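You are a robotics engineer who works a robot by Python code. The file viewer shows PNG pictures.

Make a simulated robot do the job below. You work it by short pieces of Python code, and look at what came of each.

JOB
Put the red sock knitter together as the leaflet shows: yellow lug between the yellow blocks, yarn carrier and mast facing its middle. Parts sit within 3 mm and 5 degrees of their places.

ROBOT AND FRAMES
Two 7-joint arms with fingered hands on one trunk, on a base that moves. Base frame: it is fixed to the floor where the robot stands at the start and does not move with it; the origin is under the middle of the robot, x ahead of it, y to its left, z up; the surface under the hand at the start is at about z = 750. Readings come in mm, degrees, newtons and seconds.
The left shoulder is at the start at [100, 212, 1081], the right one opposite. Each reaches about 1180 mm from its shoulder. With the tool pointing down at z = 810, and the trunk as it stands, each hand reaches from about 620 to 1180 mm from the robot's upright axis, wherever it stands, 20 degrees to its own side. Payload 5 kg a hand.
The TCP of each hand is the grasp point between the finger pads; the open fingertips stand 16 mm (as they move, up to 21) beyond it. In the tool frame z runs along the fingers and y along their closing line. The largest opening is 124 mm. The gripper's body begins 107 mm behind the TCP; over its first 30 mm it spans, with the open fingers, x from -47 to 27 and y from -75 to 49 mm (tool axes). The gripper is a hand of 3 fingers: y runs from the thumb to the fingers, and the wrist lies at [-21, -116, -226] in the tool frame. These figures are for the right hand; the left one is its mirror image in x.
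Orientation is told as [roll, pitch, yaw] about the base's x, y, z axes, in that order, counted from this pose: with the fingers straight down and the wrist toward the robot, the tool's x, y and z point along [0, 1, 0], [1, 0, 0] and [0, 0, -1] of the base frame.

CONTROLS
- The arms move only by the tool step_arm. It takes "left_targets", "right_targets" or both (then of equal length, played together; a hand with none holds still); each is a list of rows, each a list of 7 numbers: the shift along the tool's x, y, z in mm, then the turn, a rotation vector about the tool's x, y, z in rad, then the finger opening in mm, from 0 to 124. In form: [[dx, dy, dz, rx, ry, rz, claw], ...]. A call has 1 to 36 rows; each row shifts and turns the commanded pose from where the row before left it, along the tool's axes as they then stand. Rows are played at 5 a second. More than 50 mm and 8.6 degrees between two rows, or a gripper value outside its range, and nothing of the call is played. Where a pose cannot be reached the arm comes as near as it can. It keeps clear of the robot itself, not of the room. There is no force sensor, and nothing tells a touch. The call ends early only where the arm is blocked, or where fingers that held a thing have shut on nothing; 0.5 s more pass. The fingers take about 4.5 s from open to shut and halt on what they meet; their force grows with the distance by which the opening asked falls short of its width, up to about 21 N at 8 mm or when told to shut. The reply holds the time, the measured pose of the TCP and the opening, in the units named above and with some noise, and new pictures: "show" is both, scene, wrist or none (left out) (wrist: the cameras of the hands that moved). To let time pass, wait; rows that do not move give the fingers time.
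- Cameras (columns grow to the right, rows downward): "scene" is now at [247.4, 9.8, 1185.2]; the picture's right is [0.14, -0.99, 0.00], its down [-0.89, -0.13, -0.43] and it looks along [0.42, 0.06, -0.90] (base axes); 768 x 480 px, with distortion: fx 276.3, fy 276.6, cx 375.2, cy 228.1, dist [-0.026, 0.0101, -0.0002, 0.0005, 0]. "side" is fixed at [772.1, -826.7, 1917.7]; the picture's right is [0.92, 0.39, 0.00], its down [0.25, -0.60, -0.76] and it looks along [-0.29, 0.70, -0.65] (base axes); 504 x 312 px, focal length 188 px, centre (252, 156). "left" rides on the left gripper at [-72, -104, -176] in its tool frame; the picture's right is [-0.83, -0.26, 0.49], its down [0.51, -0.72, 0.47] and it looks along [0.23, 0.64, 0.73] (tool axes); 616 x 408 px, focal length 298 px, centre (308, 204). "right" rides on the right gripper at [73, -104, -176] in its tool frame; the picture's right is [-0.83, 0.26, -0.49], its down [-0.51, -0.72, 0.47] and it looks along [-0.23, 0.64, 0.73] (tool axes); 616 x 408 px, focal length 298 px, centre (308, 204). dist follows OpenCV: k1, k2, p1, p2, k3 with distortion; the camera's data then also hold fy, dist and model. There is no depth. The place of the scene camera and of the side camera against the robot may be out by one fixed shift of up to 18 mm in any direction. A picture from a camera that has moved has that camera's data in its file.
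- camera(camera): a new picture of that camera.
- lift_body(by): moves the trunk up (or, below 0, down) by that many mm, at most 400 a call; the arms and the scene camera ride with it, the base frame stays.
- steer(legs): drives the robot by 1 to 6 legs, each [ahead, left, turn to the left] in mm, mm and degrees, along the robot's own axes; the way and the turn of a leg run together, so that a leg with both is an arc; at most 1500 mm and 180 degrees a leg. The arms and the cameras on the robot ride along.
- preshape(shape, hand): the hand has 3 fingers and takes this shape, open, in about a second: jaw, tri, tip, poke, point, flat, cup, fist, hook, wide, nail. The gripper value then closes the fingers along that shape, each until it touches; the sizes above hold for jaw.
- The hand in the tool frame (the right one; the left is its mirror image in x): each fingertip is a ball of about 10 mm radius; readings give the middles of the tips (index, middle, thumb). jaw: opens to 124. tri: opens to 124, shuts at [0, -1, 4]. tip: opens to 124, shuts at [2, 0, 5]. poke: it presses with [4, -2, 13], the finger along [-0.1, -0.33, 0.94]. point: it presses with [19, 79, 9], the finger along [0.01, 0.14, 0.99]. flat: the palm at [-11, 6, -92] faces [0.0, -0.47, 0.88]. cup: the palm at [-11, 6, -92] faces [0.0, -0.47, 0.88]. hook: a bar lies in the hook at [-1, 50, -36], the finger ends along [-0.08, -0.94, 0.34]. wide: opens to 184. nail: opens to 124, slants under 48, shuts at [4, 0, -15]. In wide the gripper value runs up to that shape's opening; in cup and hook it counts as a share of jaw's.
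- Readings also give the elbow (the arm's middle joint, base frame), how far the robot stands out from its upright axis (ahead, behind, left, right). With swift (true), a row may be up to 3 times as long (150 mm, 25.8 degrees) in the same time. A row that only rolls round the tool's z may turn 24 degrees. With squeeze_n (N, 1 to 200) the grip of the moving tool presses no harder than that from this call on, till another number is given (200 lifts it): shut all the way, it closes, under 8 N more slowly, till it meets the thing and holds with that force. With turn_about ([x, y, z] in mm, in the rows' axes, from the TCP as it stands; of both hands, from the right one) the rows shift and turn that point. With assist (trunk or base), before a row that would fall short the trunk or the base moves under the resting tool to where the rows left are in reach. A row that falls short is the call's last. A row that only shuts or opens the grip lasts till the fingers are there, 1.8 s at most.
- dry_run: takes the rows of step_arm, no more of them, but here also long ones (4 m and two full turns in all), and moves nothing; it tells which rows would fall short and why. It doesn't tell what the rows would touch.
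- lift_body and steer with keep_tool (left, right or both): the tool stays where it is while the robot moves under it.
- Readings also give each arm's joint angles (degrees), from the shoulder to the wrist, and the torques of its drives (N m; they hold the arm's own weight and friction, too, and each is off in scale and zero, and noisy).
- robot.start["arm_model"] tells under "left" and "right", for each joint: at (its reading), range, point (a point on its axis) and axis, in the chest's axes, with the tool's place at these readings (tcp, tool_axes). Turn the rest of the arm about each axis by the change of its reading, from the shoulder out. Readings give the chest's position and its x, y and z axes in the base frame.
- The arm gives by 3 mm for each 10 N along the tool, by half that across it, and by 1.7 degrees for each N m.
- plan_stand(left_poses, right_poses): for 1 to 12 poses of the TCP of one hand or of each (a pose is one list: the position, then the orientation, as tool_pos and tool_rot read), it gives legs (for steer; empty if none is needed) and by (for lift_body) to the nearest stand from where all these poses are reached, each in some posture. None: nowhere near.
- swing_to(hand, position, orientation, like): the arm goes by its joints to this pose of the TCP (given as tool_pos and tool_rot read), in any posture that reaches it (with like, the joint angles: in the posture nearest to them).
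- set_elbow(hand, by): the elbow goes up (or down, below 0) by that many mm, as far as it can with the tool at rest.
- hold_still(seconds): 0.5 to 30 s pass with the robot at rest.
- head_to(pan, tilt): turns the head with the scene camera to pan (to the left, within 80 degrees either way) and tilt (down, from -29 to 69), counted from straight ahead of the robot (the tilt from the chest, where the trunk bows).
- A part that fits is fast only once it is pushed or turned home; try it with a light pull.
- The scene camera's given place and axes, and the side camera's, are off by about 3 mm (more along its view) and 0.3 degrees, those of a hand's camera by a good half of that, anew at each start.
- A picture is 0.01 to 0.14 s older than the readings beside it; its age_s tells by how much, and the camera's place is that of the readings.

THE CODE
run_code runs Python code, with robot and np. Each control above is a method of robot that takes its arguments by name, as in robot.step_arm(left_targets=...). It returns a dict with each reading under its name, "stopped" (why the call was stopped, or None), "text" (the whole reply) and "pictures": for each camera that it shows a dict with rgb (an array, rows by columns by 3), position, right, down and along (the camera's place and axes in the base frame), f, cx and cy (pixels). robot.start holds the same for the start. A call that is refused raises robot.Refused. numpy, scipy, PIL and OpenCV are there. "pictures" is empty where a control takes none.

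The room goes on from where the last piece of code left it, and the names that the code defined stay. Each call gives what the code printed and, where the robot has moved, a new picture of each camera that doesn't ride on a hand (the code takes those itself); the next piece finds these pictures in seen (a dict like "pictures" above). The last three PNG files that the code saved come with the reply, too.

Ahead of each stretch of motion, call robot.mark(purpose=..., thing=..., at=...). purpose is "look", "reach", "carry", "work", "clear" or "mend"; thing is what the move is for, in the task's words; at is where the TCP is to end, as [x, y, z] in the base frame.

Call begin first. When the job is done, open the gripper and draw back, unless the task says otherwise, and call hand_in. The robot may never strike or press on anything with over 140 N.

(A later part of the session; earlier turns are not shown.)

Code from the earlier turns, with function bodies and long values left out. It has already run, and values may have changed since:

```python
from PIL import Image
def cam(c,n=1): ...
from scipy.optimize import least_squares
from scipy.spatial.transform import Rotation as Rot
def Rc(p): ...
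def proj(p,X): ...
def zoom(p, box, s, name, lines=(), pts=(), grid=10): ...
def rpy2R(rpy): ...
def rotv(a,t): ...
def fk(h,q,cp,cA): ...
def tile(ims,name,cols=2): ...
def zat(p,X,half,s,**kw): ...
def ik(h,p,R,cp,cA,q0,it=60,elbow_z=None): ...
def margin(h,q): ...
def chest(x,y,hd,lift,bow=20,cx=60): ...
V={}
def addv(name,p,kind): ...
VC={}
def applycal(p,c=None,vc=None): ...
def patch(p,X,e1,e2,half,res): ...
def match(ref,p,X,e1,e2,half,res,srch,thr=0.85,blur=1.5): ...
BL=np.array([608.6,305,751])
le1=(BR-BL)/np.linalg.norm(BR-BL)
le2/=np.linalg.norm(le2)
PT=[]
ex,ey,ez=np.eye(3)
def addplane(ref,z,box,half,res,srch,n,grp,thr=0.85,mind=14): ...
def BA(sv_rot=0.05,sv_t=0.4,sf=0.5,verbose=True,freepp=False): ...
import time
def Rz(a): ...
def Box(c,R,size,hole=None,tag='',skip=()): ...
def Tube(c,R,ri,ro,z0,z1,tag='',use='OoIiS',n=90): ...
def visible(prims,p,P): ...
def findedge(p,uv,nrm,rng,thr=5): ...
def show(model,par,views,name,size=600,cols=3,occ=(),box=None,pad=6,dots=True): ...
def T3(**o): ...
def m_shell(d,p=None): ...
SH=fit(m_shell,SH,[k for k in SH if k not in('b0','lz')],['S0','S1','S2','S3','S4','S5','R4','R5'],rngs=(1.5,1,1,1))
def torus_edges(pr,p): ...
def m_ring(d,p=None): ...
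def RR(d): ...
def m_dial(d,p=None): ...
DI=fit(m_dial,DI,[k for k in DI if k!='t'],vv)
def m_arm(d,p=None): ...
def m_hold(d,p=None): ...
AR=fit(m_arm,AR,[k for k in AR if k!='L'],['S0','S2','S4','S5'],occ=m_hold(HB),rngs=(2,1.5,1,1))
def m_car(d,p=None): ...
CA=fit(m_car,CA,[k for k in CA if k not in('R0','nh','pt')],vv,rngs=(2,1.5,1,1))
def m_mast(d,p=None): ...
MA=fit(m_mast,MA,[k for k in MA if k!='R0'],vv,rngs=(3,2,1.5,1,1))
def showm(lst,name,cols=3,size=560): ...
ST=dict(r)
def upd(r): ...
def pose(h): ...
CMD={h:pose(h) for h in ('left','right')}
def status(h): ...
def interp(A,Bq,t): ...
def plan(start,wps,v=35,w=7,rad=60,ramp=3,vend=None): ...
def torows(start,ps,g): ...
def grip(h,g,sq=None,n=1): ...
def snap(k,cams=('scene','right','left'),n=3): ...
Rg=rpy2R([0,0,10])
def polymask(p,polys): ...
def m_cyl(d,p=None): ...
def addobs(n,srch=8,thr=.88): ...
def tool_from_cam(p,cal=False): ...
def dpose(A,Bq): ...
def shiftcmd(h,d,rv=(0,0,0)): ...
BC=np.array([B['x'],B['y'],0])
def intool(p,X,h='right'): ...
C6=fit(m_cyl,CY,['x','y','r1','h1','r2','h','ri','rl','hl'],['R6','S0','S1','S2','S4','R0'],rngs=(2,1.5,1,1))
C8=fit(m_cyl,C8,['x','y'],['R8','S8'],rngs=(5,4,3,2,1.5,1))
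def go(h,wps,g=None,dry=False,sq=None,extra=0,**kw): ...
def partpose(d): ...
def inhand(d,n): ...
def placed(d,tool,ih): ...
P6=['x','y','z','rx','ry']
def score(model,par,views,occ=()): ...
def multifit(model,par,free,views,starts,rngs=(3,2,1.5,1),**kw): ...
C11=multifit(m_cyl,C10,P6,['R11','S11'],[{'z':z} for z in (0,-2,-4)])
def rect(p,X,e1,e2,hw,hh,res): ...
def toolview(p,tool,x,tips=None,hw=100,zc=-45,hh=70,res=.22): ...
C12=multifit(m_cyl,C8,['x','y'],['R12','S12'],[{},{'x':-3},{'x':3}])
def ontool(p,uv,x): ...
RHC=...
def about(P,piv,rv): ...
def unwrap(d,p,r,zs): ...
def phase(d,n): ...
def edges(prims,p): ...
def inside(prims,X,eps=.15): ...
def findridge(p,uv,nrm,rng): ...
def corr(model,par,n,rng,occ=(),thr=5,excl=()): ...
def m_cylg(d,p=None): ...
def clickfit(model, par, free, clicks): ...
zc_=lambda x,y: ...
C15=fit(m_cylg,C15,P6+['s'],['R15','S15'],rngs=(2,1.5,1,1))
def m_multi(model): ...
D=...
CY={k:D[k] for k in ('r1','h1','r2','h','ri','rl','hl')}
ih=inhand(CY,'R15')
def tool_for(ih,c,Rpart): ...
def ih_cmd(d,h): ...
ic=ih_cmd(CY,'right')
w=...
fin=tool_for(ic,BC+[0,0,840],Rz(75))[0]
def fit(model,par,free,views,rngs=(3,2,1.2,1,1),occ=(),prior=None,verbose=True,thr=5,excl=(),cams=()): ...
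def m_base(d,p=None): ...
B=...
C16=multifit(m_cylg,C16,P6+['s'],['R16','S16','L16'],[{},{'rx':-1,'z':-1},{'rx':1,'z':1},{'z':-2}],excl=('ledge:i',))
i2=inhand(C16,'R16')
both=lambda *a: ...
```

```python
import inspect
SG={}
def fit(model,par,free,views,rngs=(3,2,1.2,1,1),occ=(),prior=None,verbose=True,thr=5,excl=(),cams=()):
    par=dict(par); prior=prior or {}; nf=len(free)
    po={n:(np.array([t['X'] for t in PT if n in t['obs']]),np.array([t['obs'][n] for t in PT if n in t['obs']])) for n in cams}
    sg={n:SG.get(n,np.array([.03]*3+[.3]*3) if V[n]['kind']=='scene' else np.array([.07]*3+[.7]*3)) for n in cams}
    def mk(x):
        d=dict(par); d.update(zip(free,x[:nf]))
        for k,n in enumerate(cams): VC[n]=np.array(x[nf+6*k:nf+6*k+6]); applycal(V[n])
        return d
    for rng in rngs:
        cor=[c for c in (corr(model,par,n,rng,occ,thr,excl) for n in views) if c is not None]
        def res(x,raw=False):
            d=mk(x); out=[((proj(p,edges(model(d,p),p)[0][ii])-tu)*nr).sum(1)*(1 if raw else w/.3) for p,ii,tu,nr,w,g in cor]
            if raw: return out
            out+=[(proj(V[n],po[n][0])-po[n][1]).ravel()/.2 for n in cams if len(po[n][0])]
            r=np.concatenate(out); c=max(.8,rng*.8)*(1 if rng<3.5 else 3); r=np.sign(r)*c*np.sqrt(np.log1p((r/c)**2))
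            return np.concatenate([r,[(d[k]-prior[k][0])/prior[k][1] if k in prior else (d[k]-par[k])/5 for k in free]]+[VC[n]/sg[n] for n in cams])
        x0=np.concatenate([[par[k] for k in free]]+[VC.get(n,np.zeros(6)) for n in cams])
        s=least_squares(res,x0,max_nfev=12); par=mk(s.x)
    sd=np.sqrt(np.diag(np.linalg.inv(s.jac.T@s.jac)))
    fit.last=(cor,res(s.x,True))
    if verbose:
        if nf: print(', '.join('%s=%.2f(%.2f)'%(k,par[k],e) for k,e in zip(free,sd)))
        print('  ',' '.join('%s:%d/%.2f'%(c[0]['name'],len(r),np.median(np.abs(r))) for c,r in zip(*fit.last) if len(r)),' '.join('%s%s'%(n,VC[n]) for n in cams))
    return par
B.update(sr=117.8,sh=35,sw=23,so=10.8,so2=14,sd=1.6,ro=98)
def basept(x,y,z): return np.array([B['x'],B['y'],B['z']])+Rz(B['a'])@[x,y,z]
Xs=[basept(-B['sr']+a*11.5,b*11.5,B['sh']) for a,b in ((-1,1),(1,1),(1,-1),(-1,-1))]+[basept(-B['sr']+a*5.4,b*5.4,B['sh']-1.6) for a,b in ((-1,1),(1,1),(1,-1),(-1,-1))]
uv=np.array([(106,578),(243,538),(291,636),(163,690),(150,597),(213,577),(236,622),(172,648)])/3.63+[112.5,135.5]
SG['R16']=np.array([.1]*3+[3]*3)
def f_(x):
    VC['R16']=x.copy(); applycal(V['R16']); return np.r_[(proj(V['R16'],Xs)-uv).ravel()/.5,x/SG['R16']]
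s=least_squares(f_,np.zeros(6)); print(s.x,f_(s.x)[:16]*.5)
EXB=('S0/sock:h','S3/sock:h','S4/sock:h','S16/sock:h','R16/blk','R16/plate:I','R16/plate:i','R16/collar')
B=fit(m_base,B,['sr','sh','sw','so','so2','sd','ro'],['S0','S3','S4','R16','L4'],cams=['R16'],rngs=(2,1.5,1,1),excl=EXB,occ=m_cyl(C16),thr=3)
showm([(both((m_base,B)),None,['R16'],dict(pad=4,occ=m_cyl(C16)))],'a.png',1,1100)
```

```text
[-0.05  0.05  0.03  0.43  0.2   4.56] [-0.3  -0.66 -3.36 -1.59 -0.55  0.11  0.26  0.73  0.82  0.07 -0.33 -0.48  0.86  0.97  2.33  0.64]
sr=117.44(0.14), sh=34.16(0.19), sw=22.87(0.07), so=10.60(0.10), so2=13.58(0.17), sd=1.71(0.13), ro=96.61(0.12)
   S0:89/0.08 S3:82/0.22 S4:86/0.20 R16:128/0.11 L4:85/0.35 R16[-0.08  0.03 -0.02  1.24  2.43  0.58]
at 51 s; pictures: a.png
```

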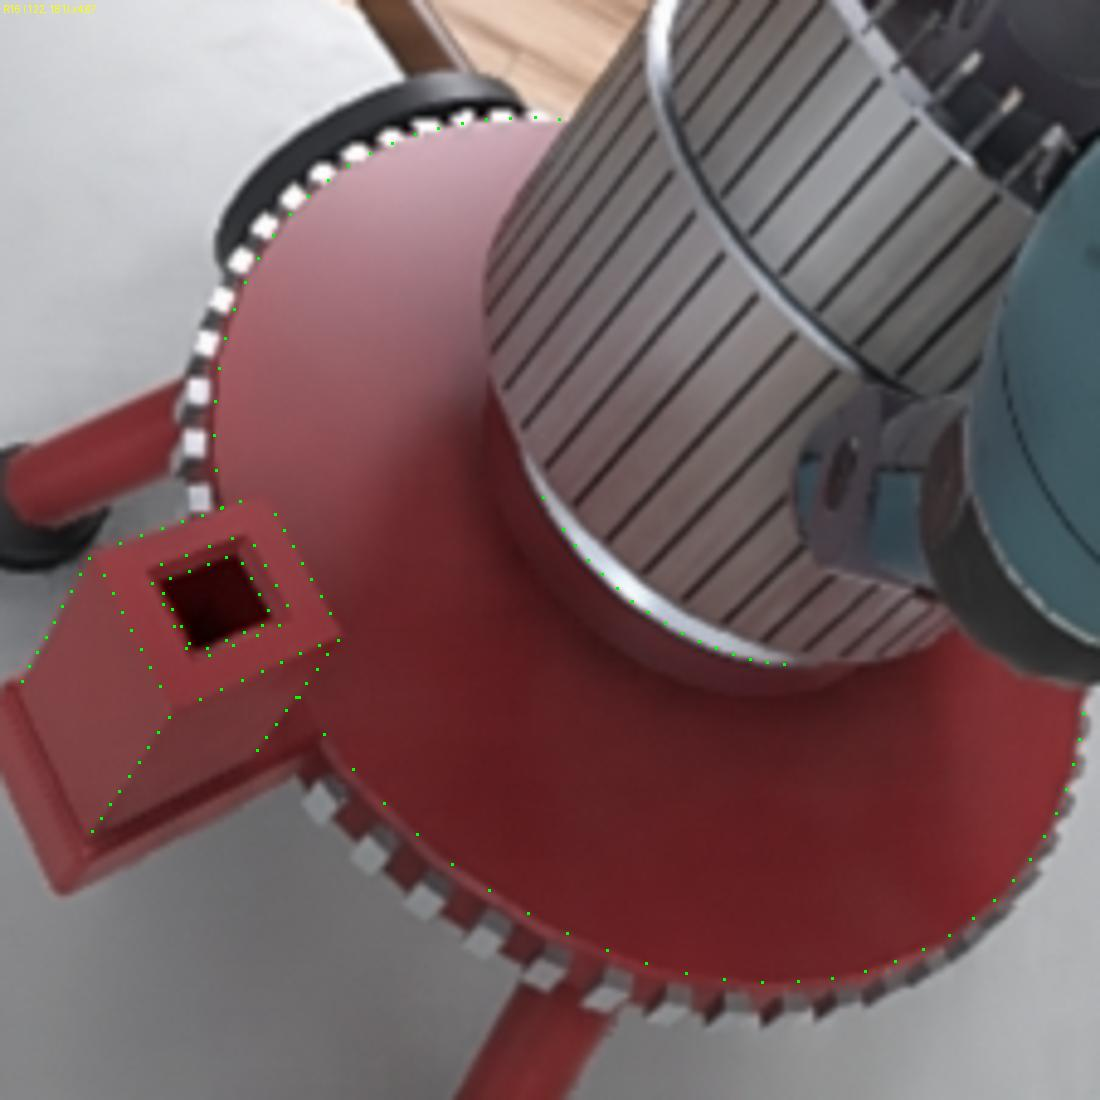

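```python
print(addobs('R16',srch=10,thr=.8))
def withm(model,*a): return lambda d,p=None: model(d,p)+[q for m,e in a for q in m(e,p)]
EXB=('S0/sock:h','S3/sock:h','S4/sock:h','S16/sock:h','R16/blk','plate:I','R16/plate:i','S16/plate','R16/collar','ledge:i')
C16=placed(CY,tool_from_cam(V['R16'],True),ih)
Ca=fit(m_cylg,C16,P6+['s'],['R16'],rngs=(3,2,1.5,1,1),excl=EXB)
Cb=multifit(m_cyl,Ca,P6,['S16','L16'],[{},{'y':1.5},{'y':-1.5},{'z':2},{'z':-2}],rngs=(2,1.5,1),excl=EXB)
C16=fit(withm(m_cylg,(m_base,B)),Ca,P6+['s'],['R16','S16','L16'],cams=['R16','S16','L16'],rngs=(2,1.5,1,1),excl=EXB,thr=3)
print('off',C16['x']-B['x'],C16['y']-B['y'],'axis',np.degrees(partpose(C16)[1][:,2]))
i2=inhand(C16,'R16'); print(ih[0],np.degrees(ih[1][:,2]),i2[0],np.degrees(i2[1][:,2]))
showm([(both((m_cylg,C16),(m_base,B)),None,['R16','S16','L16'],dict(pad=4))],'a.png',2,900)
```

```text
0
x=415.29(0.07), y=329.69(0.15), z=866.38(0.13), rx=-0.63(0.07), ry=1.25(0.04), s=-2.87(0.07)
   R16:258/0.15 
x=415.87(0.11), y=331.08(0.10), z=866.06(0.14), rx=0.14(0.08), ry=1.92(0.08)
   S16:179/0.23 L16:156/0.22 
x=415.80(0.08), y=330.69(0.10), z=865.42(0.13), rx=-0.40(0.07), ry=1.52(0.06), s=-2.92(0.07)
   R16:387/0.19 S16:269/0.29 L16:267/0.22 R16[-0.11 -0.01 -0.34  1.76  2.3   0.06] S16[-0.   -0.02 -0.01 -0.07  0.16 -0.18] L16[-0.08  0.05 -0.02 -0.52  0.18 -0.35]
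off -2.6038500630095314 3.629324682525123 axis [ 1.23 -0.53 57.28]
[-0.23 34.84 72.61] [ -0.37  18.09 -54.37] [ 1.58 33.62 74.46] [ -1.6   18.7  -54.13]
at 51 s; pictures: a.png
```

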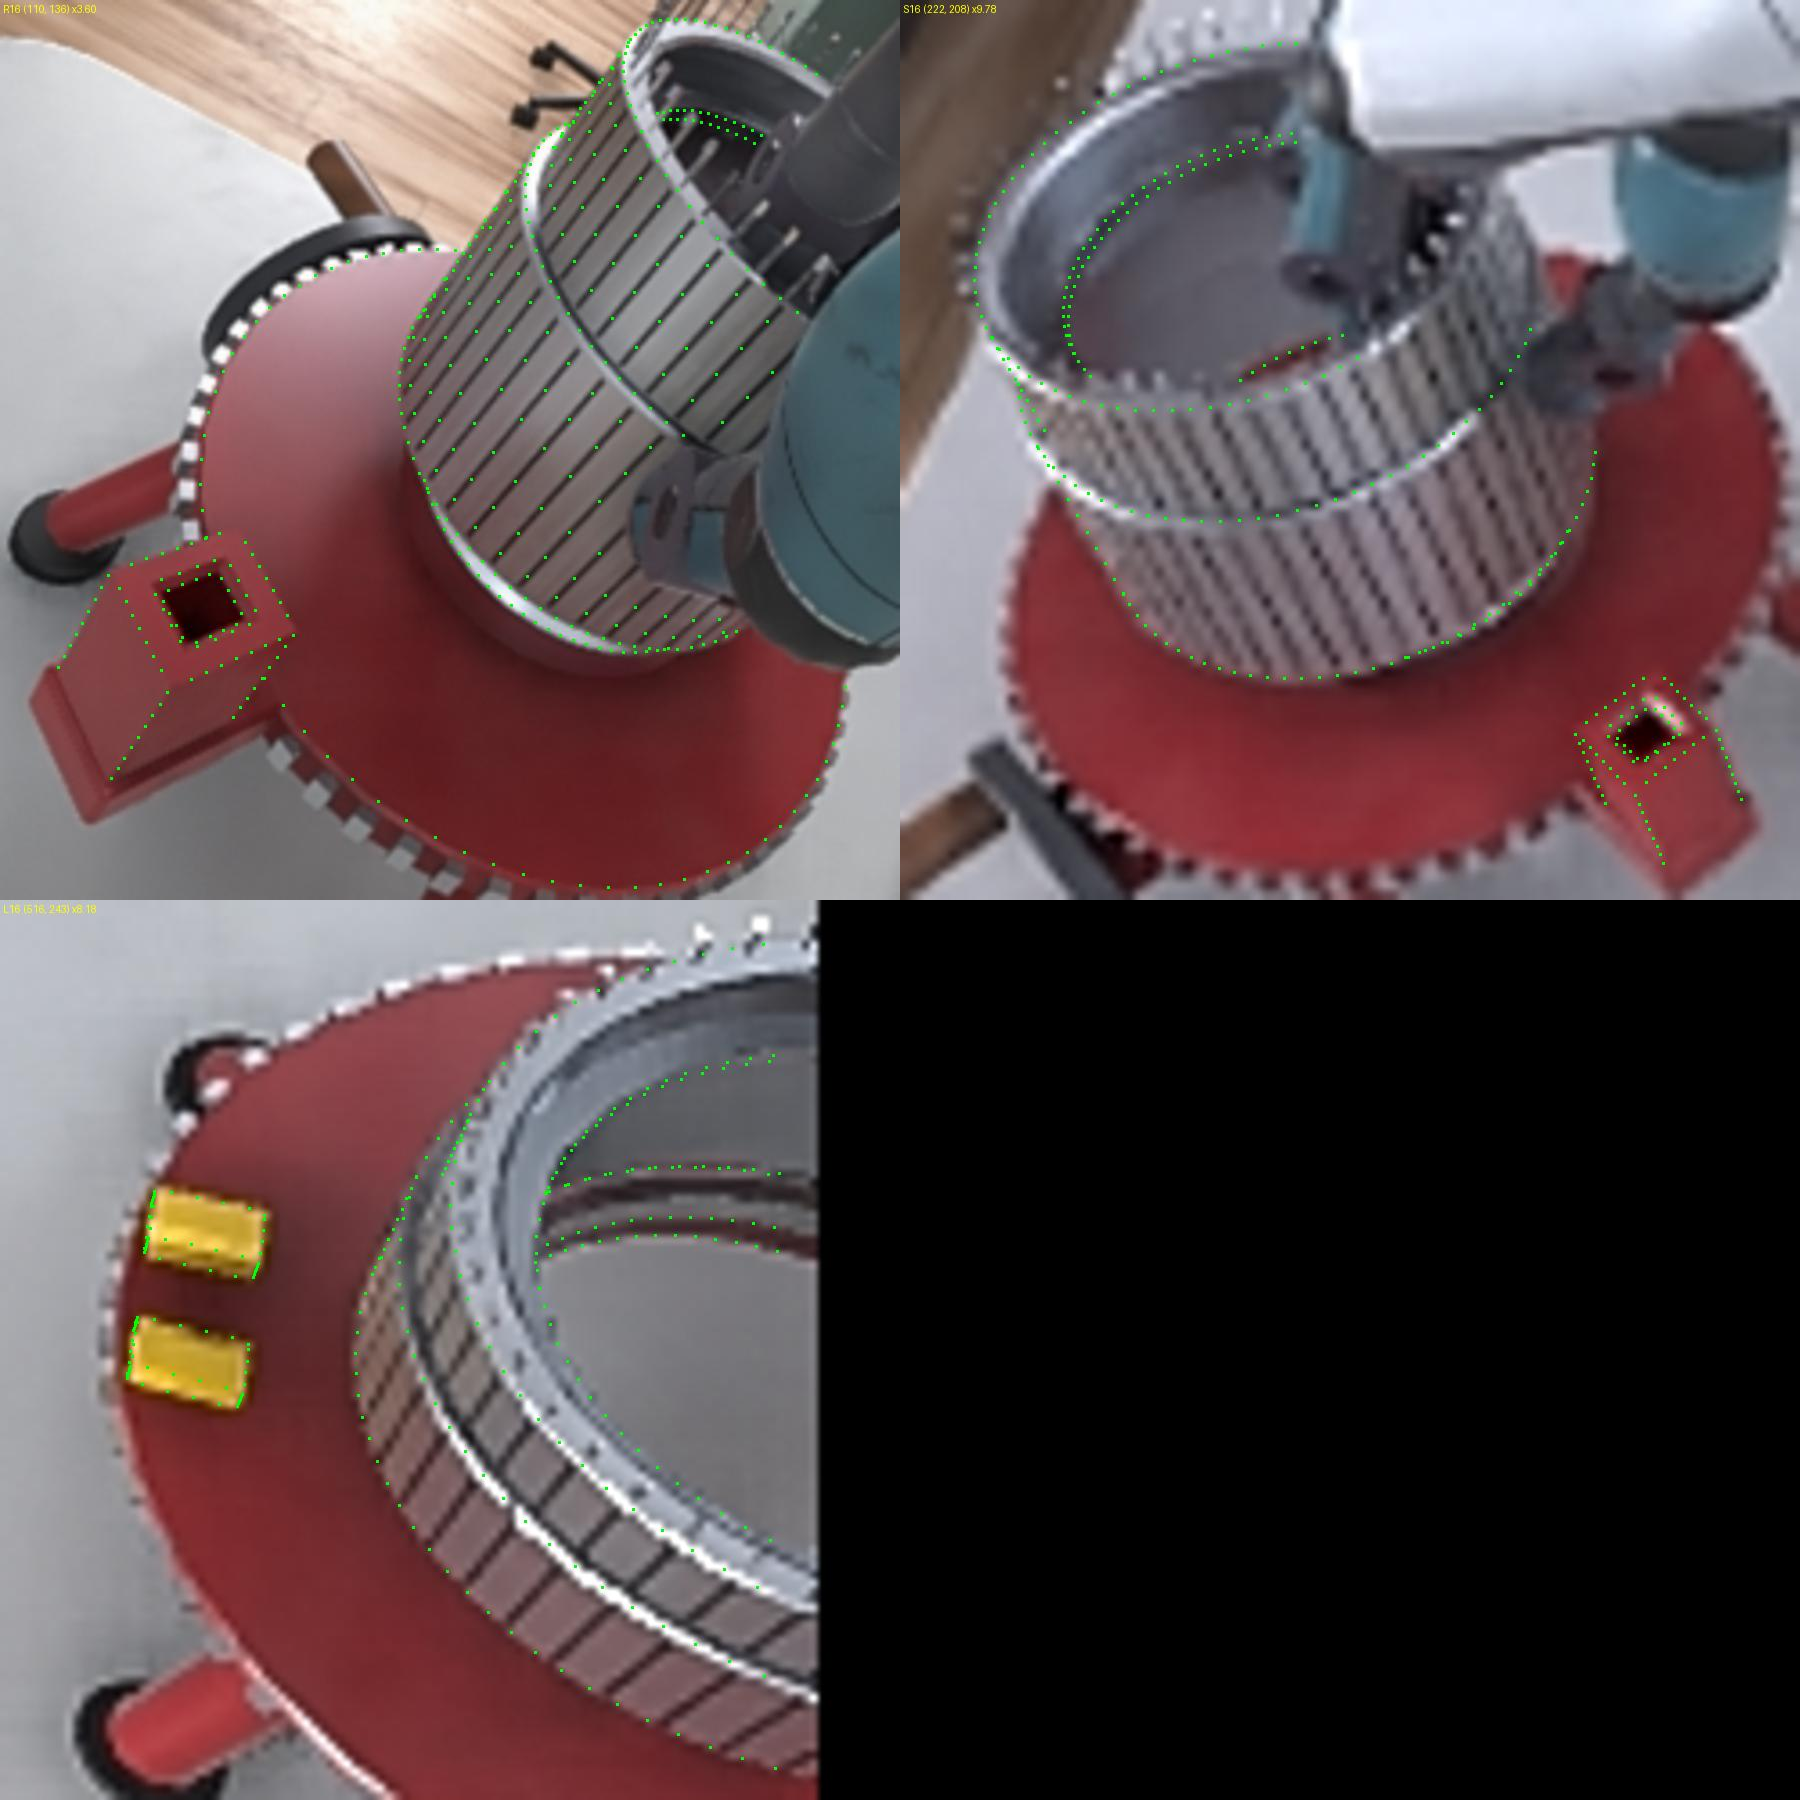

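```python
def upright(Rp_):
    z=Rp_[:,2]; a=np.cross(z,ez); return Rot.from_rotvec(a/np.linalg.norm(a)*np.arcsin(np.linalg.norm(a))).as_matrix()@Rp_
C16['y']+=.15; C16['ry']+=.1; C16['rx']+=.15
ic=ih_cmd(C16,'right'); Ru=upright(partpose(C16)[1])
go('right',[tool_for(ic,BC+[0,0,857],Ru)],v=6,ramp=1)
snap(17); polymask(V['R17'],[RHC]); V['S17']['mask']=np.roll(V['S16']['mask'],(2,2),(0,1)); print(dpose(tool_from_cam(V['R17']),CMD['right']))
for n in ('S17','L17'): addobs(n)
SG['R17']=SG['R16']; VC['R17']=VC['R16'].copy(); applycal(V['R17'])
EXB=('S17/sock:h','R17/blk','plate:I','R17/plate:i','S17/plate','collar','ledge:i')
C17=placed(C16,CMD['right'],ic)
fit(m_base,B,[],['R17','S17','L17'],cams=['R17','S17','L17'],occ=m_cyl(C17),rngs=(3,2,1.5),excl=EXB,thr=3)
C17=fit(withm(m_cylg,(m_base,B)),C17,P6+['s'],['R17','S17','L17'],cams=['R17','S17','L17'],rngs=(3,2,1.5,1,1),excl=EXB,thr=3)
print('off',C17['x']-B['x'],C17['y']-B['y'],'axis',np.degrees(partpose(C17)[1][:,2]))
showm([(both((m_cylg,C17),(m_base,B)),None,['R17','S17','L17'],dict(pad=4))],'a.png',3,660)
```

```text
right t 52.6 stop None pos [412.5 269.8 915.8] rot [-1.7, -18.7, 85.5] w 9.8 | meas-cmd [-1.26  0.79 -0.67] [ 0.23  0.13 -0.05]
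   tips [[8.9, 17.9, 4.1], [-15.8, 16.4, 3.9], [0.6, -10.8, 3.7]] q [80.8, 24.8, -72.3, 103.4, 76.0, -44.5, -19.3] elbow [245.8, -320.1, 1042.2] tq [27.77, -13.82, 17.04, 11.12, 1.18, 2.14, 0.46]
(array([-2.49,  1.47,  0.05]), array([ 0.33,  0.06, -0.02]))
   R17:130/0.18 S17:69/0.22 L17:99/0.13 R17[-0.17  0.08 -0.08  2.53  1.31 -0.51] S17[ 0.   -0.01 -0.02  0.11  0.2  -0.18] L17[-0.07  0.03 -0.04 -0.11  0.03 -0.36]
x=418.35(0.08), y=327.75(0.09), z=857.03(0.12), rx=0.20(0.06), ry=0.17(0.06), s=-3.47(0.07)
   R17:384/0.17 S17:250/0.28 L17:256/0.19 R17[ 0.1  -0.04  0.02  1.72  1.94 -0.1 ] S17[-0.01 -0.01  0.    0.18 -0.01 -0.45] L17[-0.08  0.05 -0.02 -0.5   0.09 -0.25]
off -0.048208423584071625 0.687365447502998 axis [ 0.17 -0.2  57.3 ]
at 53 s; pictures: scene, side, a.png
```

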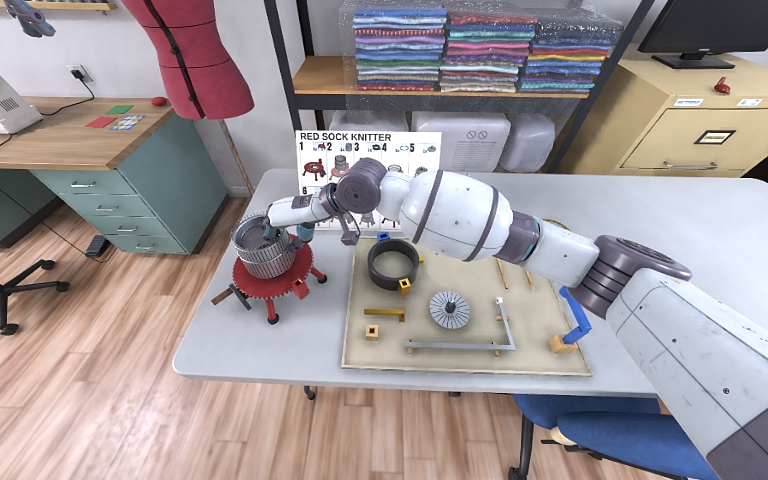

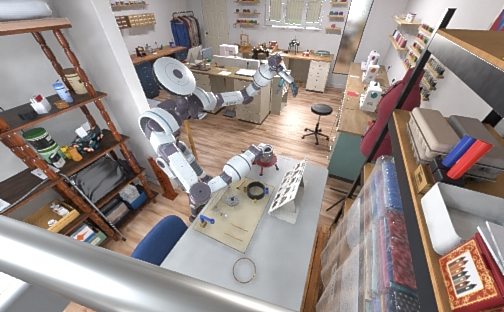

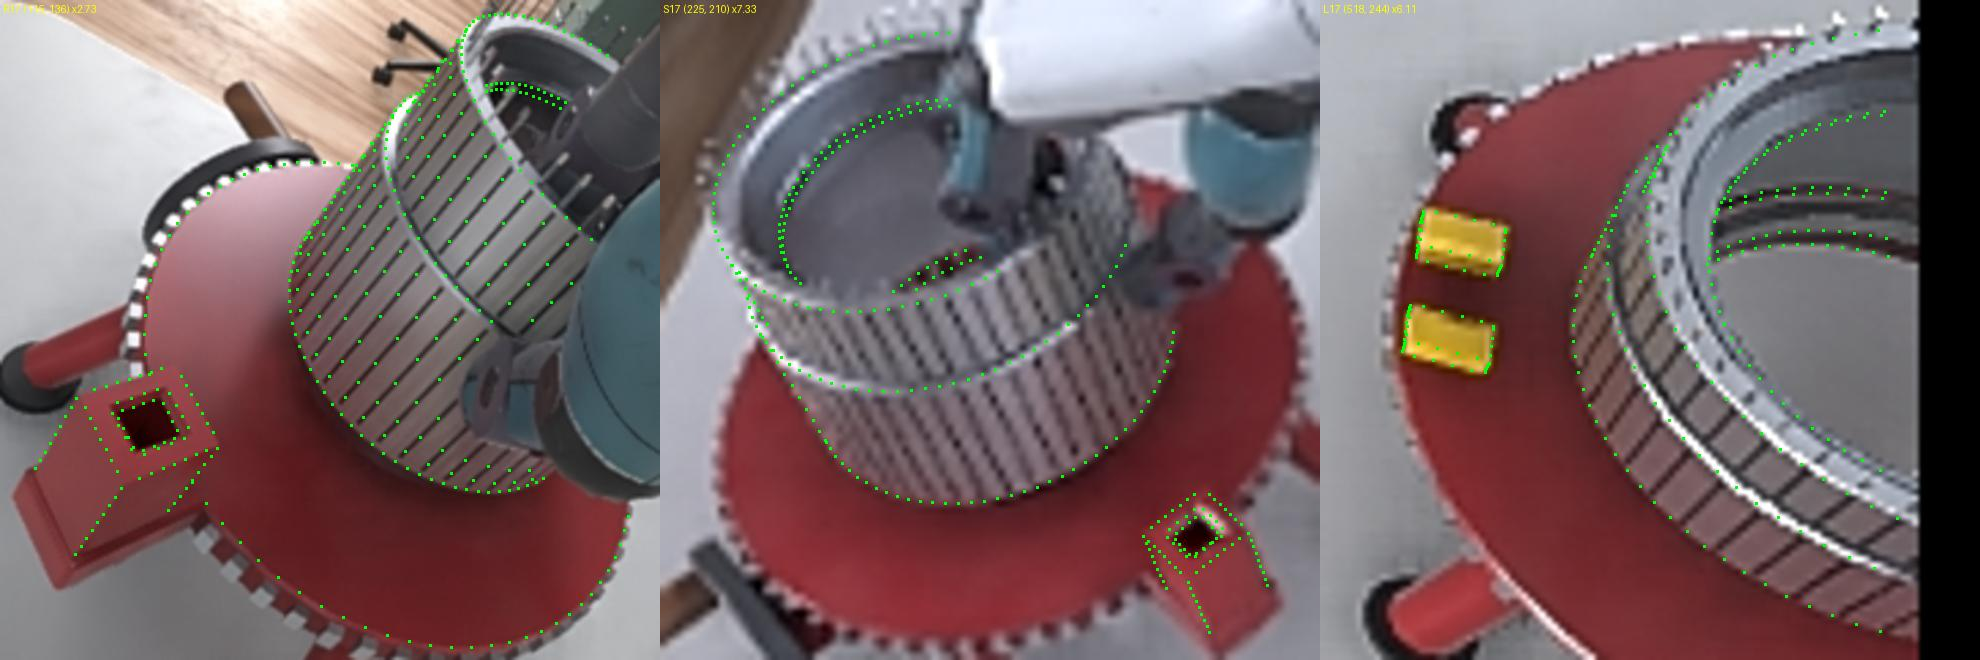

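```python
ic=ih_cmd(C17,'right'); Ru=upright(partpose(C17)[1])
go('right',[tool_for(ic,BC+[0,0,855],Ru),tool_for(ic,BC+[0,0,838],Ru)],v=4,ramp=1,rad=1)
def machsnap(k,cams=('scene','right','left'),like=None):
    snap(k,cams)
    for c in cams:
        n={'scene':'S','right':'R','left':'L'}[c]+str(k)
        if c=='right': SG[n]=np.array([.1]*3+[2.]*3)
        if like and n[0]+str(like) in VC: VC[n]=VC[n[0]+str(like)].copy(); applycal(V[n])
        addobs(n)
machsnap(18,like=17); polymask(V['R18'],[RHC]); V['S18']['mask']=np.roll(V['S17']['mask'],(5,3),(0,1)); print(dpose(tool_from_cam(V['R18']),CMD['right']))
EXB=('S18/sock:h','R18/blk','plate:I','R18/plate:i','S18/plate','collar','ledge:i','low:i')
C18=placed(C17,CMD['right'],ic); C18['z']=840.5
vs=['R18','S18','L18']
fit(m_base,B,[],vs,cams=vs,occ=m_cyl(C18),rngs=(3,2,1.5),excl=EXB,thr=3)
C18=fit(withm(m_cylg,(m_base,B)),C18,P6+['s'],vs,cams=vs,rngs=(3,2,1.5,1,1),excl=EXB,thr=3)
print('off',C18['x']-B['x'],C18['y']-B['y'],C18['z']-B['z'],'axis',np.degrees(partpose(C18)[1][:,2]))
showm([(both((m_cylg,C18),(m_base,B)),None,vs,dict(pad=4))],'a.png',3,660)
```

```text
right t 54.1 stop None pos [412.5 269.4 898.9] rot [-2.2, -18.5, 85.7] w 9.8 | meas-cmd [-1.13  0.87  1.26] [ 0.19 -0.16 -0.  ]
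   tips [[8.9, 17.9, 4.1], [-15.8, 16.4, 3.9], [0.6, -10.8, 3.7]] q [79.7, 24.7, -72.8, 102.7, 75.0, -43.7, -20.2] elbow [239.1, -317.8, 1037.5] tq [26.04, -12.51, 15.81, 10.59, 1.07, 1.7, 0.46]
(array([-2.8 ,  1.46,  2.44]), array([ 0.3 , -0.25,  0.07]))
   R18:128/0.13 S18:66/0.16 L18:100/0.14 R18[-0.02 -0.03 -0.13  1.9   1.33  0.52] S18[ 0.01 -0.02 -0.02  0.01  0.14 -0.16] L18[-0.06  0.03 -0.05  0.05  0.03 -0.55]
x=417.95(0.09), y=327.33(0.10), z=840.14(0.12), rx=-0.18(0.06), ry=0.07(0.06), s=-3.30(0.08)
   R18:387/0.17 S18:246/0.26 L18:253/0.19 R18[ 0.11 -0.05 -0.11  1.74  2.04  0.22] S18[ 0.   -0.02 -0.01 -0.04  0.01 -0.34] L18[-0.06  0.04 -0.03 -0.27 -0.03 -0.48]
off -0.44844062112804295 0.2752558383514838 -0.18965149197629216 axis [ 0.07  0.18 57.3 ]
at 54 s; pictures: scene, side, a.png
```

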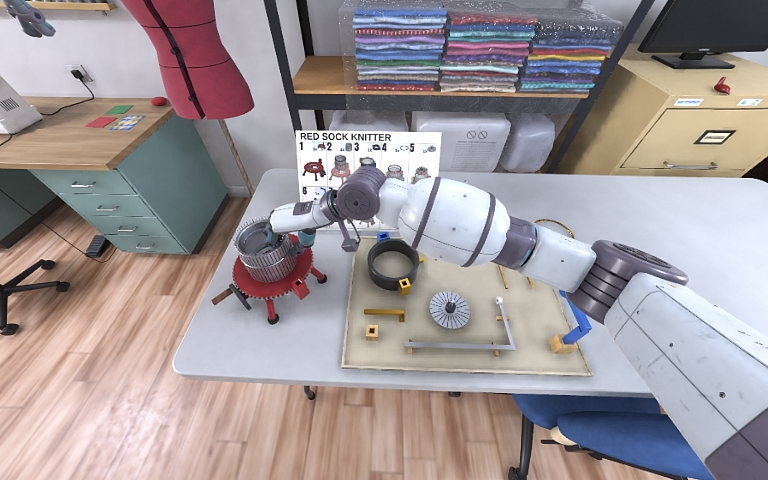

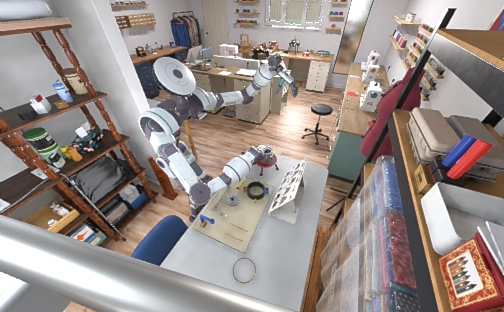

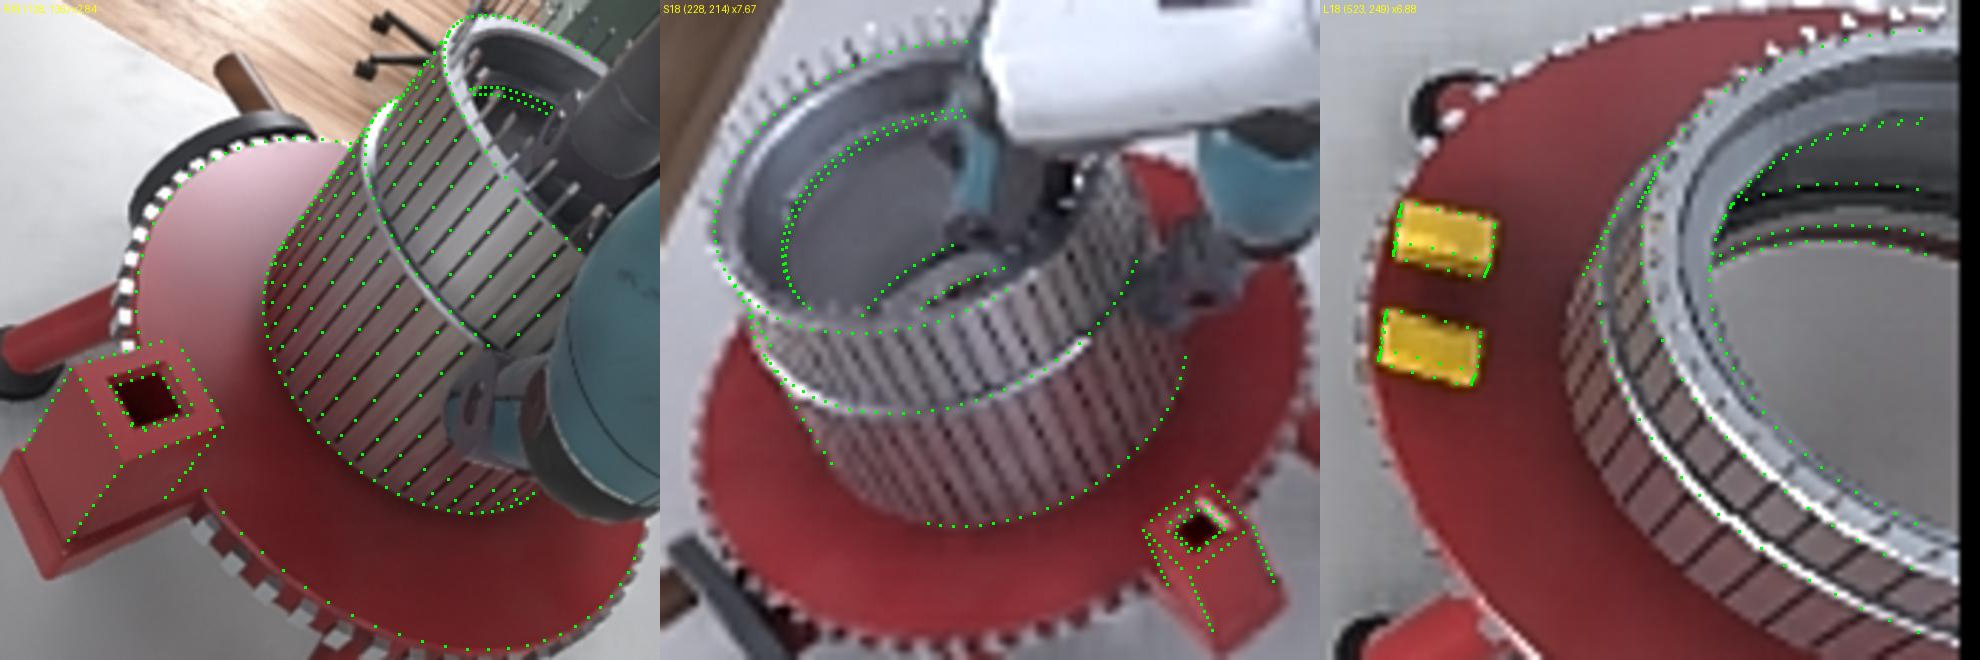

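```python
from scipy.spatial import cKDTree
CYL=dict(C18); CYL.update(R0=np.eye(3),rx=0,ry=0,a=0)
def cloud(prims):
    P=[]
    for q in prims:
        if q['t']=='box':
            g=[np.linspace(-h,h,max(2,int(2*h/6)+1)) for h in q['h']]; P.append(np.stack(np.meshgrid(*g),-1).reshape(-1,3)@q['R'].T+q['c'])
        elif q['t']=='tube':
            a=np.linspace(0,2*np.pi,max(8,int(q['ro'])),endpoint=False)
            for z in np.linspace(q['z0'],q['z1'],max(2,int((q['z1']-q['z0'])/6)+1)):
                for r_ in np.linspace(q['ri'],q['ro'],3): P.append(np.c_[r_*np.cos(a),r_*np.sin(a),0*a+z]@q['R'].T+q['c'])
    return np.concatenate(P)
OB={'leaflet':np.array([BL+a*le1+b*le2 for a in np.linspace(0,430,44) for b in np.linspace(0,306,31)]),
    'machine':np.r_[cloud(m_base(B)),cloud([Tube(BC+[0,0,840],np.eye(3),50,59,0,109)]),cloud([Box(basept(0,135,-25),Rz(B['a']),[75,70,70])])],
    'bluearm':cloud(m_arm(AR)),'dial':cloud(m_dial(DI)),'car':cloud(m_car(CA)+[Box([266,77,778],np.eye(3),[30,30,36])]),
    'table':np.array([[x,y,765] for x in np.arange(170,930,15) for y in np.arange(-900,515,15)])}
KT={k:cKDTree(v) for k,v in OB.items()}
def armspheres(h,q,cp,cA):
    t,R,pts,_=fk(h,q,cp,cA); S=[]
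    for s in np.linspace(0,1,8): S.append((*(pts[1]+(pts[3]-pts[1])*s),70))
    d=pts[4]-pts[5]; d/=np.linalg.norm(d)
    for s,r_ in ((0,55),(50,50),(100,65),(150,76),(200,76),(250,66),(300,52),(350,56),(400,62)): S.append((*(pts[5]+d*s),r_))
    sx=1 if h=='right' else -1
    for p_,r_ in (((-21,-83,-182),45),((-15,-45,-135),38),((-8,10,-105),30),((73,-104,-176),28),((35,-95,-180),22),((0,-45,-85),24)): S.append((*(t+R@(np.array(p_)*[sx,1,1])),r_))
    return np.array(S)
def clear(h,q,cp=None,cA=None):
    if cp is None: cp,cA=np.array(ST['chest position']),ST['chest axes']
    S=armspheres(h,q,cp,cA); o={k:(t.query(S[:,:3])[0]-S[:,3]) for k,t in KT.items()}
    k=min(o,key=lambda k:o[k].min()); return round(o[k].min()),k,int(o[k].argmin())
def simulate(h,ps,q0=None,elbow=None,every=3,cpA=None):
    cp,cA=cpA or (np.array(ST['chest position']),ST['chest axes']); q=np.array(ST[h+'_joint angles'] if q0 is None else q0)
    for i,(p,R) in enumerate(ps):
        q,e,pts=ik(h,p,R,cp,cA,q,elbow_z=elbow)
        if i%every==0 or i==len(ps)-1: print(' ',i,p.round(),'err %.0f'%e,'margin %d j%d'%margin(h,q),'elbow',pts[3].round(),clear(h,q,cp,cA))
    return q
def sockgrasp(h,c,a,th,rad,zz):
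    # tool pose for a tangential pinch of a socket of the shell (centre c, lug azimuth a)
    out=Rz(a)@([0,-1,0] if h=='right' else [0,1,0]); th=np.radians(th)
    z=-out*np.sin(th)-ez*np.cos(th); y=Rz(a)@ex
    R=np.c_[np.cross(y,z),y,z]
    return np.array(c,float)+out*rad+ez*zz-4*z,R
def shellpath(z1=958):
    return plan((np.array([SH['x'],SH['y'],SH['z']]),Rz(SH['a'])),[([SH['x'],SH['y'],800],Rz(SH['a'])),([450,70,975],Rz(-20)),(BC+[0,0,980],Rz(B['a'])),(BC+[0,0,z1],Rz(B['a']))],v=22,w=5.5,rad=[25,90,15],ramp=3)
yaw=lambda R:np.degrees(np.arctan2(R[1,0],R[0,0]))
sp=shellpath(); print(len(sp))
for h,th,eb in (('left',20,1290),('right',55,1100),('right',30,1150)):
    print(h,th,eb); simulate(h,[sockgrasp(h,c,yaw(R),th,85,28) for c,R in sp+[(BC+[0,0,840],Rz(B['a']))]],elbow=eb,every=4)
# how well does plain least-motion IK predict the arm's own elbow choice?
q=simulate('right',plan((np.array([490,5,1253.]),rpy2R([0,0,0])),[([650,-290,990],Rg),([665,-320,895],Rg)]),q0=[100.8,28.1,-47.1,113.0,52.5,-115,59.5],every=50); print(q)
q=simulate('right',plan(V['R15']['cmd']['right'],w,v=29,rad=[50,120,35]),q0=[59.5,59.5,-50.7,94.9,36.7,-32.4,34.7],every=50); print(q)
```

```text
28
left 20 1290
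  0 [536.  47. 798.] err 2 margin 0 j5 elbow [ 322.  415. 1272.] (63, 'leaflet', 19)
  4 [530.  69. 864.] err 0 margin 19 j5 elbow [ 292.  488. 1290.] (103, 'leaflet', 19)
  8 [508. 115. 935.] err 0 margin 34 j3 elbow [ 224.  589. 1290.] (112, 'machine', 22)
  12 [477. 167. 988.] err 0 margin 27 j4 elbow [ 155.  653. 1290.] (110, 'machine', 22)
  16 [ 438.  237. 1008.] err 0 margin 15 j4 elbow [  84.  698. 1290.] (115, 'machine', 22)
  20 [ 397.  311. 1010.] err 0 margin 6 j4 elbow [  20.  726. 1290.] (118, 'machine', 22)
  24 [ 361.  375. 1011.] err 0 margin 1 j4 elbow [ -20.  738. 1290.] (130, 'machine', 22)
  28 [355. 386. 872.] err 0 margin 7 j4 elbow [  41.  718. 1290.] (41, 'machine', 22)
right 55 1100
  0 [370.  -8. 796.] err 14 margin 0 j7 elbow [ 141. -406.  981.] (40, 'bluearm', 16)
  4 [375. -12. 862.] err 7 margin 0 j7 elbow [ 171. -441. 1052.] (86, 'dial', 19)
  8 [394. -17. 933.] err 0 margin 5 j4 elbow [ 108. -523. 1100.] (132, 'bluearm', 12)
  12 [418.   3. 987.] err 0 margin 8 j4 elbow [  65. -549. 1100.] (147, 'bluearm', 12)
  16 [ 442.   63. 1007.] err 0 margin 19 j4 elbow [ 111. -521. 1100.] (153, 'bluearm', 12)
  20 [ 464.  150. 1008.] err 0 margin 35 j4 elbow [ 194. -450. 1100.] (160, 'bluearm', 16)
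  24 [ 481.  248. 1010.] err 0 margin 49 j2 elbow [ 271. -332. 1100.] (138, 'machine', 22)
  28 [483. 267. 870.] err 0 margin 29 j5 elbow [ 287. -288. 1100.] (80, 'machine', 22)
right 30 1150
  0 [371.  -8. 797.] err 11 margin 0 j7 elbow [ 234. -379. 1076.] (69, 'car', 22)
  4 [376. -12. 863.] err 0 margin 1 j7 elbow [ 254. -399. 1150.] (118, 'dial', 19)
  8 [394. -16. 935.] err 0 margin 7 j4 elbow [ 189. -480. 1150.] (183, 'dial', 19)
  12 [418.   4. 988.] err 0 margin 9 j4 elbow [ 157. -509. 1150.] (212, 'bluearm', 13)
  16 [ 442.   64. 1008.] err 0 margin 17 j4 elbow [ 182. -486. 1150.] (221, 'bluearm', 16)
  20 [ 463.  151. 1010.] err 0 margin 30 j4 elbow [ 238. -422. 1150.] (196, 'machine', 22)
  24 [ 480.  249. 1011.] err 0 margin 47 j4 elbow [ 293. -322. 1150.] (140, 'machine', 22)
  28 [482. 268. 871.] err 0 margin 44 j2 elbow [ 304. -292. 1150.] (54, 'machine', 22)
  0 [ 493.   -1. 1248.] err 0 margin 0 j6 elbow [ 288. -361. 1201.] (254, 'bluearm', 7)
  17 [ 665. -320.  895.] err 0 margin 53 j6 elbow [ 134. -493. 1078.] (153, 'bluearm', 12)
[ 72.75  48.57 -44.66  82.51  54.81 -61.49  13.04]
  0 [ 608. -322.  828.] err 0 margin 48 j4 elbow [  35. -552. 1077.] (86, 'bluearm', 10)
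  28 [413. 272. 924.] err 0 margin 40 j4 elbow [ 248. -318. 1046.] (51, 'machine', 19)
[ 81.14  24.51 -71.91 103.21  77.33 -44.9  -18.92]
at 54 s; pictures: none, as the robot has not moved
```

```python
def chest_at(x,y,hd,lift=0):
    Rz_=Rz(hd); return np.array([x,y,0])+Rz_@[44.5,1,1286+lift],(Rz_@rotv(ey,np.radians(23.6))).T
def evalpath(h,ps,cpA,q0,elbows):
    best=None
    for eb in elbows:
        q,e,pts=ik(h,*ps[0],*cpA,q0,elbow_z=eb)
        if e>1: continue
        mm=(999,0);cl=(999,)
        for p,R in ps:
            q,e,pts=ik(h,p,R,*cpA,q,it=25); m=margin(h,q) if e<1 else (-e,margin(h,q)[1]); mm=min(mm,m); cl=min(cl,clear(h,q,*cpA))
        s=min(mm[0],cl[0]/2)
        if best is None or s>best[0]: best=(s,'e%d m%d/j%d c%d'%(eb,mm[0],mm[1],cl[0]))
    return best[1] if best else '-'
sp8=sp[::4]+[sp[-1],(BC+[0,0,840],Rz(B['a']))]
t0=time.time()
for stand in [(-201,59,0),(-290,59,0),(-290,0,0),(-290,120,0),(-290,59,-12),(-290,59,12)]:
    cpA=chest_at(*stand); print(stand)
    print('  L',[ (th,evalpath('left',[sockgrasp('left',c,yaw(R),th,85,28) for c,R in sp8],cpA,ST['left_joint angles'],(1150,1220,1290))) for th in (10,25)])
    print('  R',[ (th,evalpath('right',[sockgrasp('right',c,yaw(R),th,85,28) for c,R in sp8],cpA,ST['right_joint angles'],(950,1020,1090))) for th in (10,30,55)])
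print(time.time()-t0)
```

```text
(-201, 59, 0)
  L [(10, 'e1150 m3/j4 c28'), (25, 'e1150 m0/j4 c27')]
  R [(10, 'e1090 m0/j6 c28'), (30, '-'), (55, 'e950 m0/j3 c41')]
(-290, 59, 0)
  L [(10, 'e1150 m16/j4 c28'), (25, 'e1150 m6/j3 c28')]
  R [(10, 'e1090 m4/j6 c28'), (30, 'e1020 m6/j6 c54'), (55, 'e950 m0/j3 c41')]
(-290, 0, 0)
  L [(10, 'e1150 m17/j4 c28'), (25, 'e1150 m0/j3 c29')]
  R [(10, 'e1090 m2/j6 c28'), (30, 'e1020 m3/j6 c54'), (55, 'e950 m0/j3 c41')]
(-290, 120, 0)
  L [(10, 'e1150 m15/j4 c28'), (25, 'e1150 m0/j3 c28')]
  R [(10, 'e1090 m5/j6 c28'), (30, 'e1020 m9/j6 c54'), (55, 'e950 m10/j7 c41')]
(-290, 59, -12)
  L [(10, 'e1150 m10/j4 c28'), (25, 'e1150 m7/j4 c26')]
  R [(10, 'e1090 m6/j6 c28'), (30, 'e1020 m9/j6 c54'), (55, 'e950 m0/j3 c41')]
(-290, 59, 12)
  L [(10, 'e1150 m4/j3 c28'), (25, '-')]
  R [(10, 'e1090 m2/j6 c28'), (30, 'e1020 m3/j6 c54'), (55, 'e950 m6/j7 c41')]
1.6928651332855225
at 54 s; pictures: none, as the robot has not moved
```

```python
def grasp_on(partP,local_pos,y_l,z_l,back=4):
    c,Rp_=partP; y=Rp_@np.array(y_l,float); z=Rp_@np.array(z_l,float)
    return c+Rp_@np.array(local_pos,float)-back*z,np.c_[np.cross(y,z),y,z]
up=lambda P,dz:(P[0]+[0,0,dz],P[1])
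CARF=(basept(0,-80.7,109),Rz(B['a']+90)); MASF=(basept(-117.5,0,0),Rz(B['a'])); ARMF=(basept(0,82.5,128),Rz(B['a']-90))
def task(h,P0_,P1_,g,l0,l1):
    a=grasp_on(P0_,*g); b=grasp_on(P1_,*g)
    return [a]+plan(a,[up(a,l0),up(b,l1),b],v=50,w=12,ramp=0)
sn=lambda t:np.sin(np.radians(t)); cs=lambda t:np.cos(np.radians(t))
def evalmulti(h,ps,cpA,elbows):
    q0=np.array(ST[h+'_joint angles']); o=[]
    for d in (0,-90): o.append(evalpath(h,ps,cpA,q0+[0,0,0,0,0,0,d],elbows))
    return o
for stand in [(-290,120,0),(-290,59,0)]:
    cpA=chest_at(*stand); print(stand)
    for th in (20,35,50): print(' carB',th,evalmulti('right',task('right',partpose(CA),CARF,([0,0,-30],[0,-1,0],[sn(th),0,-cs(th)]),120,60)[::-1],cpA,(1000,1080,1160,1240)))
    for th in (45,70,90): print(' mastL',th,evalmulti('left',task('left',partpose(MA),MASF,([0,0,150],[1,0,0],[0,-sn(th),-cs(th)]),150,60),cpA,(1000,1080,1160,1240)))
    for th in (30,45,60): print(' mastR',th,evalmulti('right',task('right',partpose(MA),MASF,([0,0,150],[1,0,0],[0,-sn(th),-cs(th)]),150,60),cpA,(1000,1080,1160,1240)))
    print(' arm',evalmulti('right',task('right',partpose(AR),ARMF,([25,0,-7],[0,1,0],[0,0,-1]),60,60),cpA,(1000,1080,1160)))
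    print(' ring',evalmulti('right',[(np.array([590,-555,768.]),rpy2R([0,0,a])) for a in (0,30,60,90)],cpA,(1000,1080,1160)))
```

```text
(-290, 120, 0)
 carB 20 ['e1000 m7/j7 c7', 'e1000 m7/j7 c7']
 carB 35 ['e1080 m17/j7 c45', 'e1080 m17/j7 c45']
 carB 50 ['e1160 m23/j5 c56', 'e1160 m23/j5 c56']
 mastL 45 ['-', '-']
 mastL 70 ['e1000 m0/j6 c69', 'e1000 m0/j6 c69']
 mastL 90 ['e1000 m0/j7 c70', 'e1000 m0/j7 c70']
 mastR 30 ['e1080 m8/j4 c27', 'e1160 m0/j5 c27']
 mastR 45 ['e1160 m4/j4 c48', 'e1000 m4/j4 c48']
 mastR 60 ['e1160 m2/j4 c62', 'e1160 m2/j4 c62']
 arm ['e1160 m25/j4 c66', 'e1160 m25/j4 c66']
 ring ['e1160 m-138/j4 c64', 'e1160 m-138/j4 c64']
(-290, 59, 0)
 carB 20 ['e1000 m10/j7 c7', 'e1000 m10/j7 c7']
 carB 35 ['e1160 m18/j7 c44', 'e1160 m18/j7 c43']
 carB 50 ['e1160 m23/j5 c56', 'e1160 m23/j5 c56']
 mastL 45 ['e1160 m0/j6 c48', 'e1160 m0/j6 c48']
 mastL 70 ['e1000 m0/j6 c69', 'e1000 m0/j6 c69']
 mastL 90 ['e1000 m0/j7 c70', 'e1000 m0/j7 c70']
 mastR 30 ['e1000 m8/j4 c27', 'e1000 m0/j7 c27']
 mastR 45 ['e1160 m5/j4 c48', 'e1160 m5/j4 c48']
 mastR 60 ['e1160 m2/j4 c62', 'e1160 m2/j4 c62']
 arm ['e1160 m25/j4 c66', 'e1160 m25/j4 c66']
 ring ['e1160 m-102/j4 c64', 'e1160 m-102/j4 c64']
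at 54 s; pictures: none, as the robot has not moved
```

```python
t,R=CMD['right']
robot.mark(purpose="clear",thing="needle cylinder",at=[430,190,1010])
grip('right',46)
go('right',[(t+[0,1,100],R),([430,190,1010],Rz(-25)@R)],v=28,rad=25)
robot.mark(purpose="reach",thing="cam shell",at=[375,-7,796])
a0={h:pose(h) for h in CMD}; s0=cam('scene')
r=upd(robot.steer(legs=[[-88,60,0]])); print(r['stopped'],r['robot x, y, heading'],r['chest position'])
s1=cam('scene'); dR=Rc(s1).T@Rc(s0); print(s1['position']-s0['position'],np.degrees(Rot.from_matrix(dR).as_rotvec()))
for h in CMD: CMD[h]=(s1['position']+dR@(CMD[h][0]-s0['position']),dR@CMD[h][1]); status(h)
upd(robot.preshape(shape='tip',hand='left')); status('left')
machsnap(19)
for h,n in (('left','L19'),('right','R19')): print(dpose(tool_from_cam(V[n]),CMD[h]))
tile([Image.fromarray(V[n]['rgb']).resize((924,612),Image.LANCZOS) for n in ('L19','R19')],'a.png')
```

```text
right t 56.4 stop None pos [412.7 268.3 899.1] rot [-2.2, -18.5, 85.7] w 47.2 | meas-cmd [-0.93 -0.23  1.46] [ 0.19 -0.16 -0.  ]
   tips [[8.9, 32.7, 5.1], [-16.4, 33.3, 5.0], [0.5, -34.3, 4.2]] q [79.6, 24.6, -72.9, 102.5, 75.1, -43.6, -20.4] elbow [241.2, -320.4, 1035.0] tq [24.85, -12.39, 13.36, 7.83, 0.69, 0.99, 0.3]
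right t 58.8 stop None pos [ 429.7  190.6 1009.6] rot [-1.9, -18.3, 60.4] w 47.2 | meas-cmd [-0.3  0.6 -0.4] [ 0.07  0.13 -0.21]
   tips [[8.9, 32.7, 5.1], [-16.4, 33.3, 5.0], [0.5, -34.3, 4.2]] q [81.8, 32.8, -65.7, 119.0, 50.3, -54.7, 19.8] elbow [228.8, -383.2, 1071.3] tq [22.85, -9.45, 13.12, 5.67, -0.1, 1.0, 0.32]
None [-291.0, 119.6, 0.2] [-243.9, 120.0, 1287.4]
[-86.8  60.1  -0.2] [0.02 0.04 0.12]
left t 60.7 stop None pos [ 379.5  660.7 1311.3] rot [0.0, 0.1, 0.1] w 123.7 | meas-cmd [-0.9   0.19  0.68] [-0.02  0.04 -0.02]
   tips [[-9.3, 70.5, 4.1], [15.8, 70.6, 5.7], [0.5, -72.3, 2.3]] q [83.7, 61.6, -11.5, 98.5, 65.4, -106.7, 13.6] elbow [-9.7, 747.7, 1192.4] tq [28.35, 14.29, 13.23, 4.34, -0.32, 1.32, 0.04]
right t 60.7 stop None pos [ 341.5  250.9 1010.5] rot [-1.8, -18.2, 60.7] w 47.2 | meas-cmd [-1.16 -0.25  0.92] [0.01 0.22 0.  ]
   tips [[8.9, 32.7, 5.1], [-16.4, 33.3, 5.0], [0.5, -34.3, 4.2]] q [81.8, 32.8, -65.7, 119.0, 50.3, -54.7, 19.7] elbow [137.1, -320.6, 1068.5] tq [22.1, -9.85, 13.6, 5.17, -0.08, 1.13, 0.3]
left t 61.6 stop None pos [ 379.1  661.9 1311. ] rot [0.0, 0.1, 0.1] w 116.2 | meas-cmd [-1.3   1.39  0.38] [-0.02  0.04 -0.02]
   tips [[-0.6, 71.3, 2.8], [13.6, -4.3, -55.5], [0.5, -72.3, 2.3]] q [83.7, 61.6, -11.5, 98.5, 65.4, -106.7, 13.6] elbow [-9.2, 752.5, 1191.3] tq [26.85, 14.91, 13.09, 3.71, -0.05, 1.58, 0.16]
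(array([-1.86,  1.49, -0.12]), array([-0.08, -0.04, -0.03]))
(array([-1.97,  0.61, -0.37]), array([0.13, 0.11, 0.04]))
at 68 s; pictures: scene, side, a.png
```

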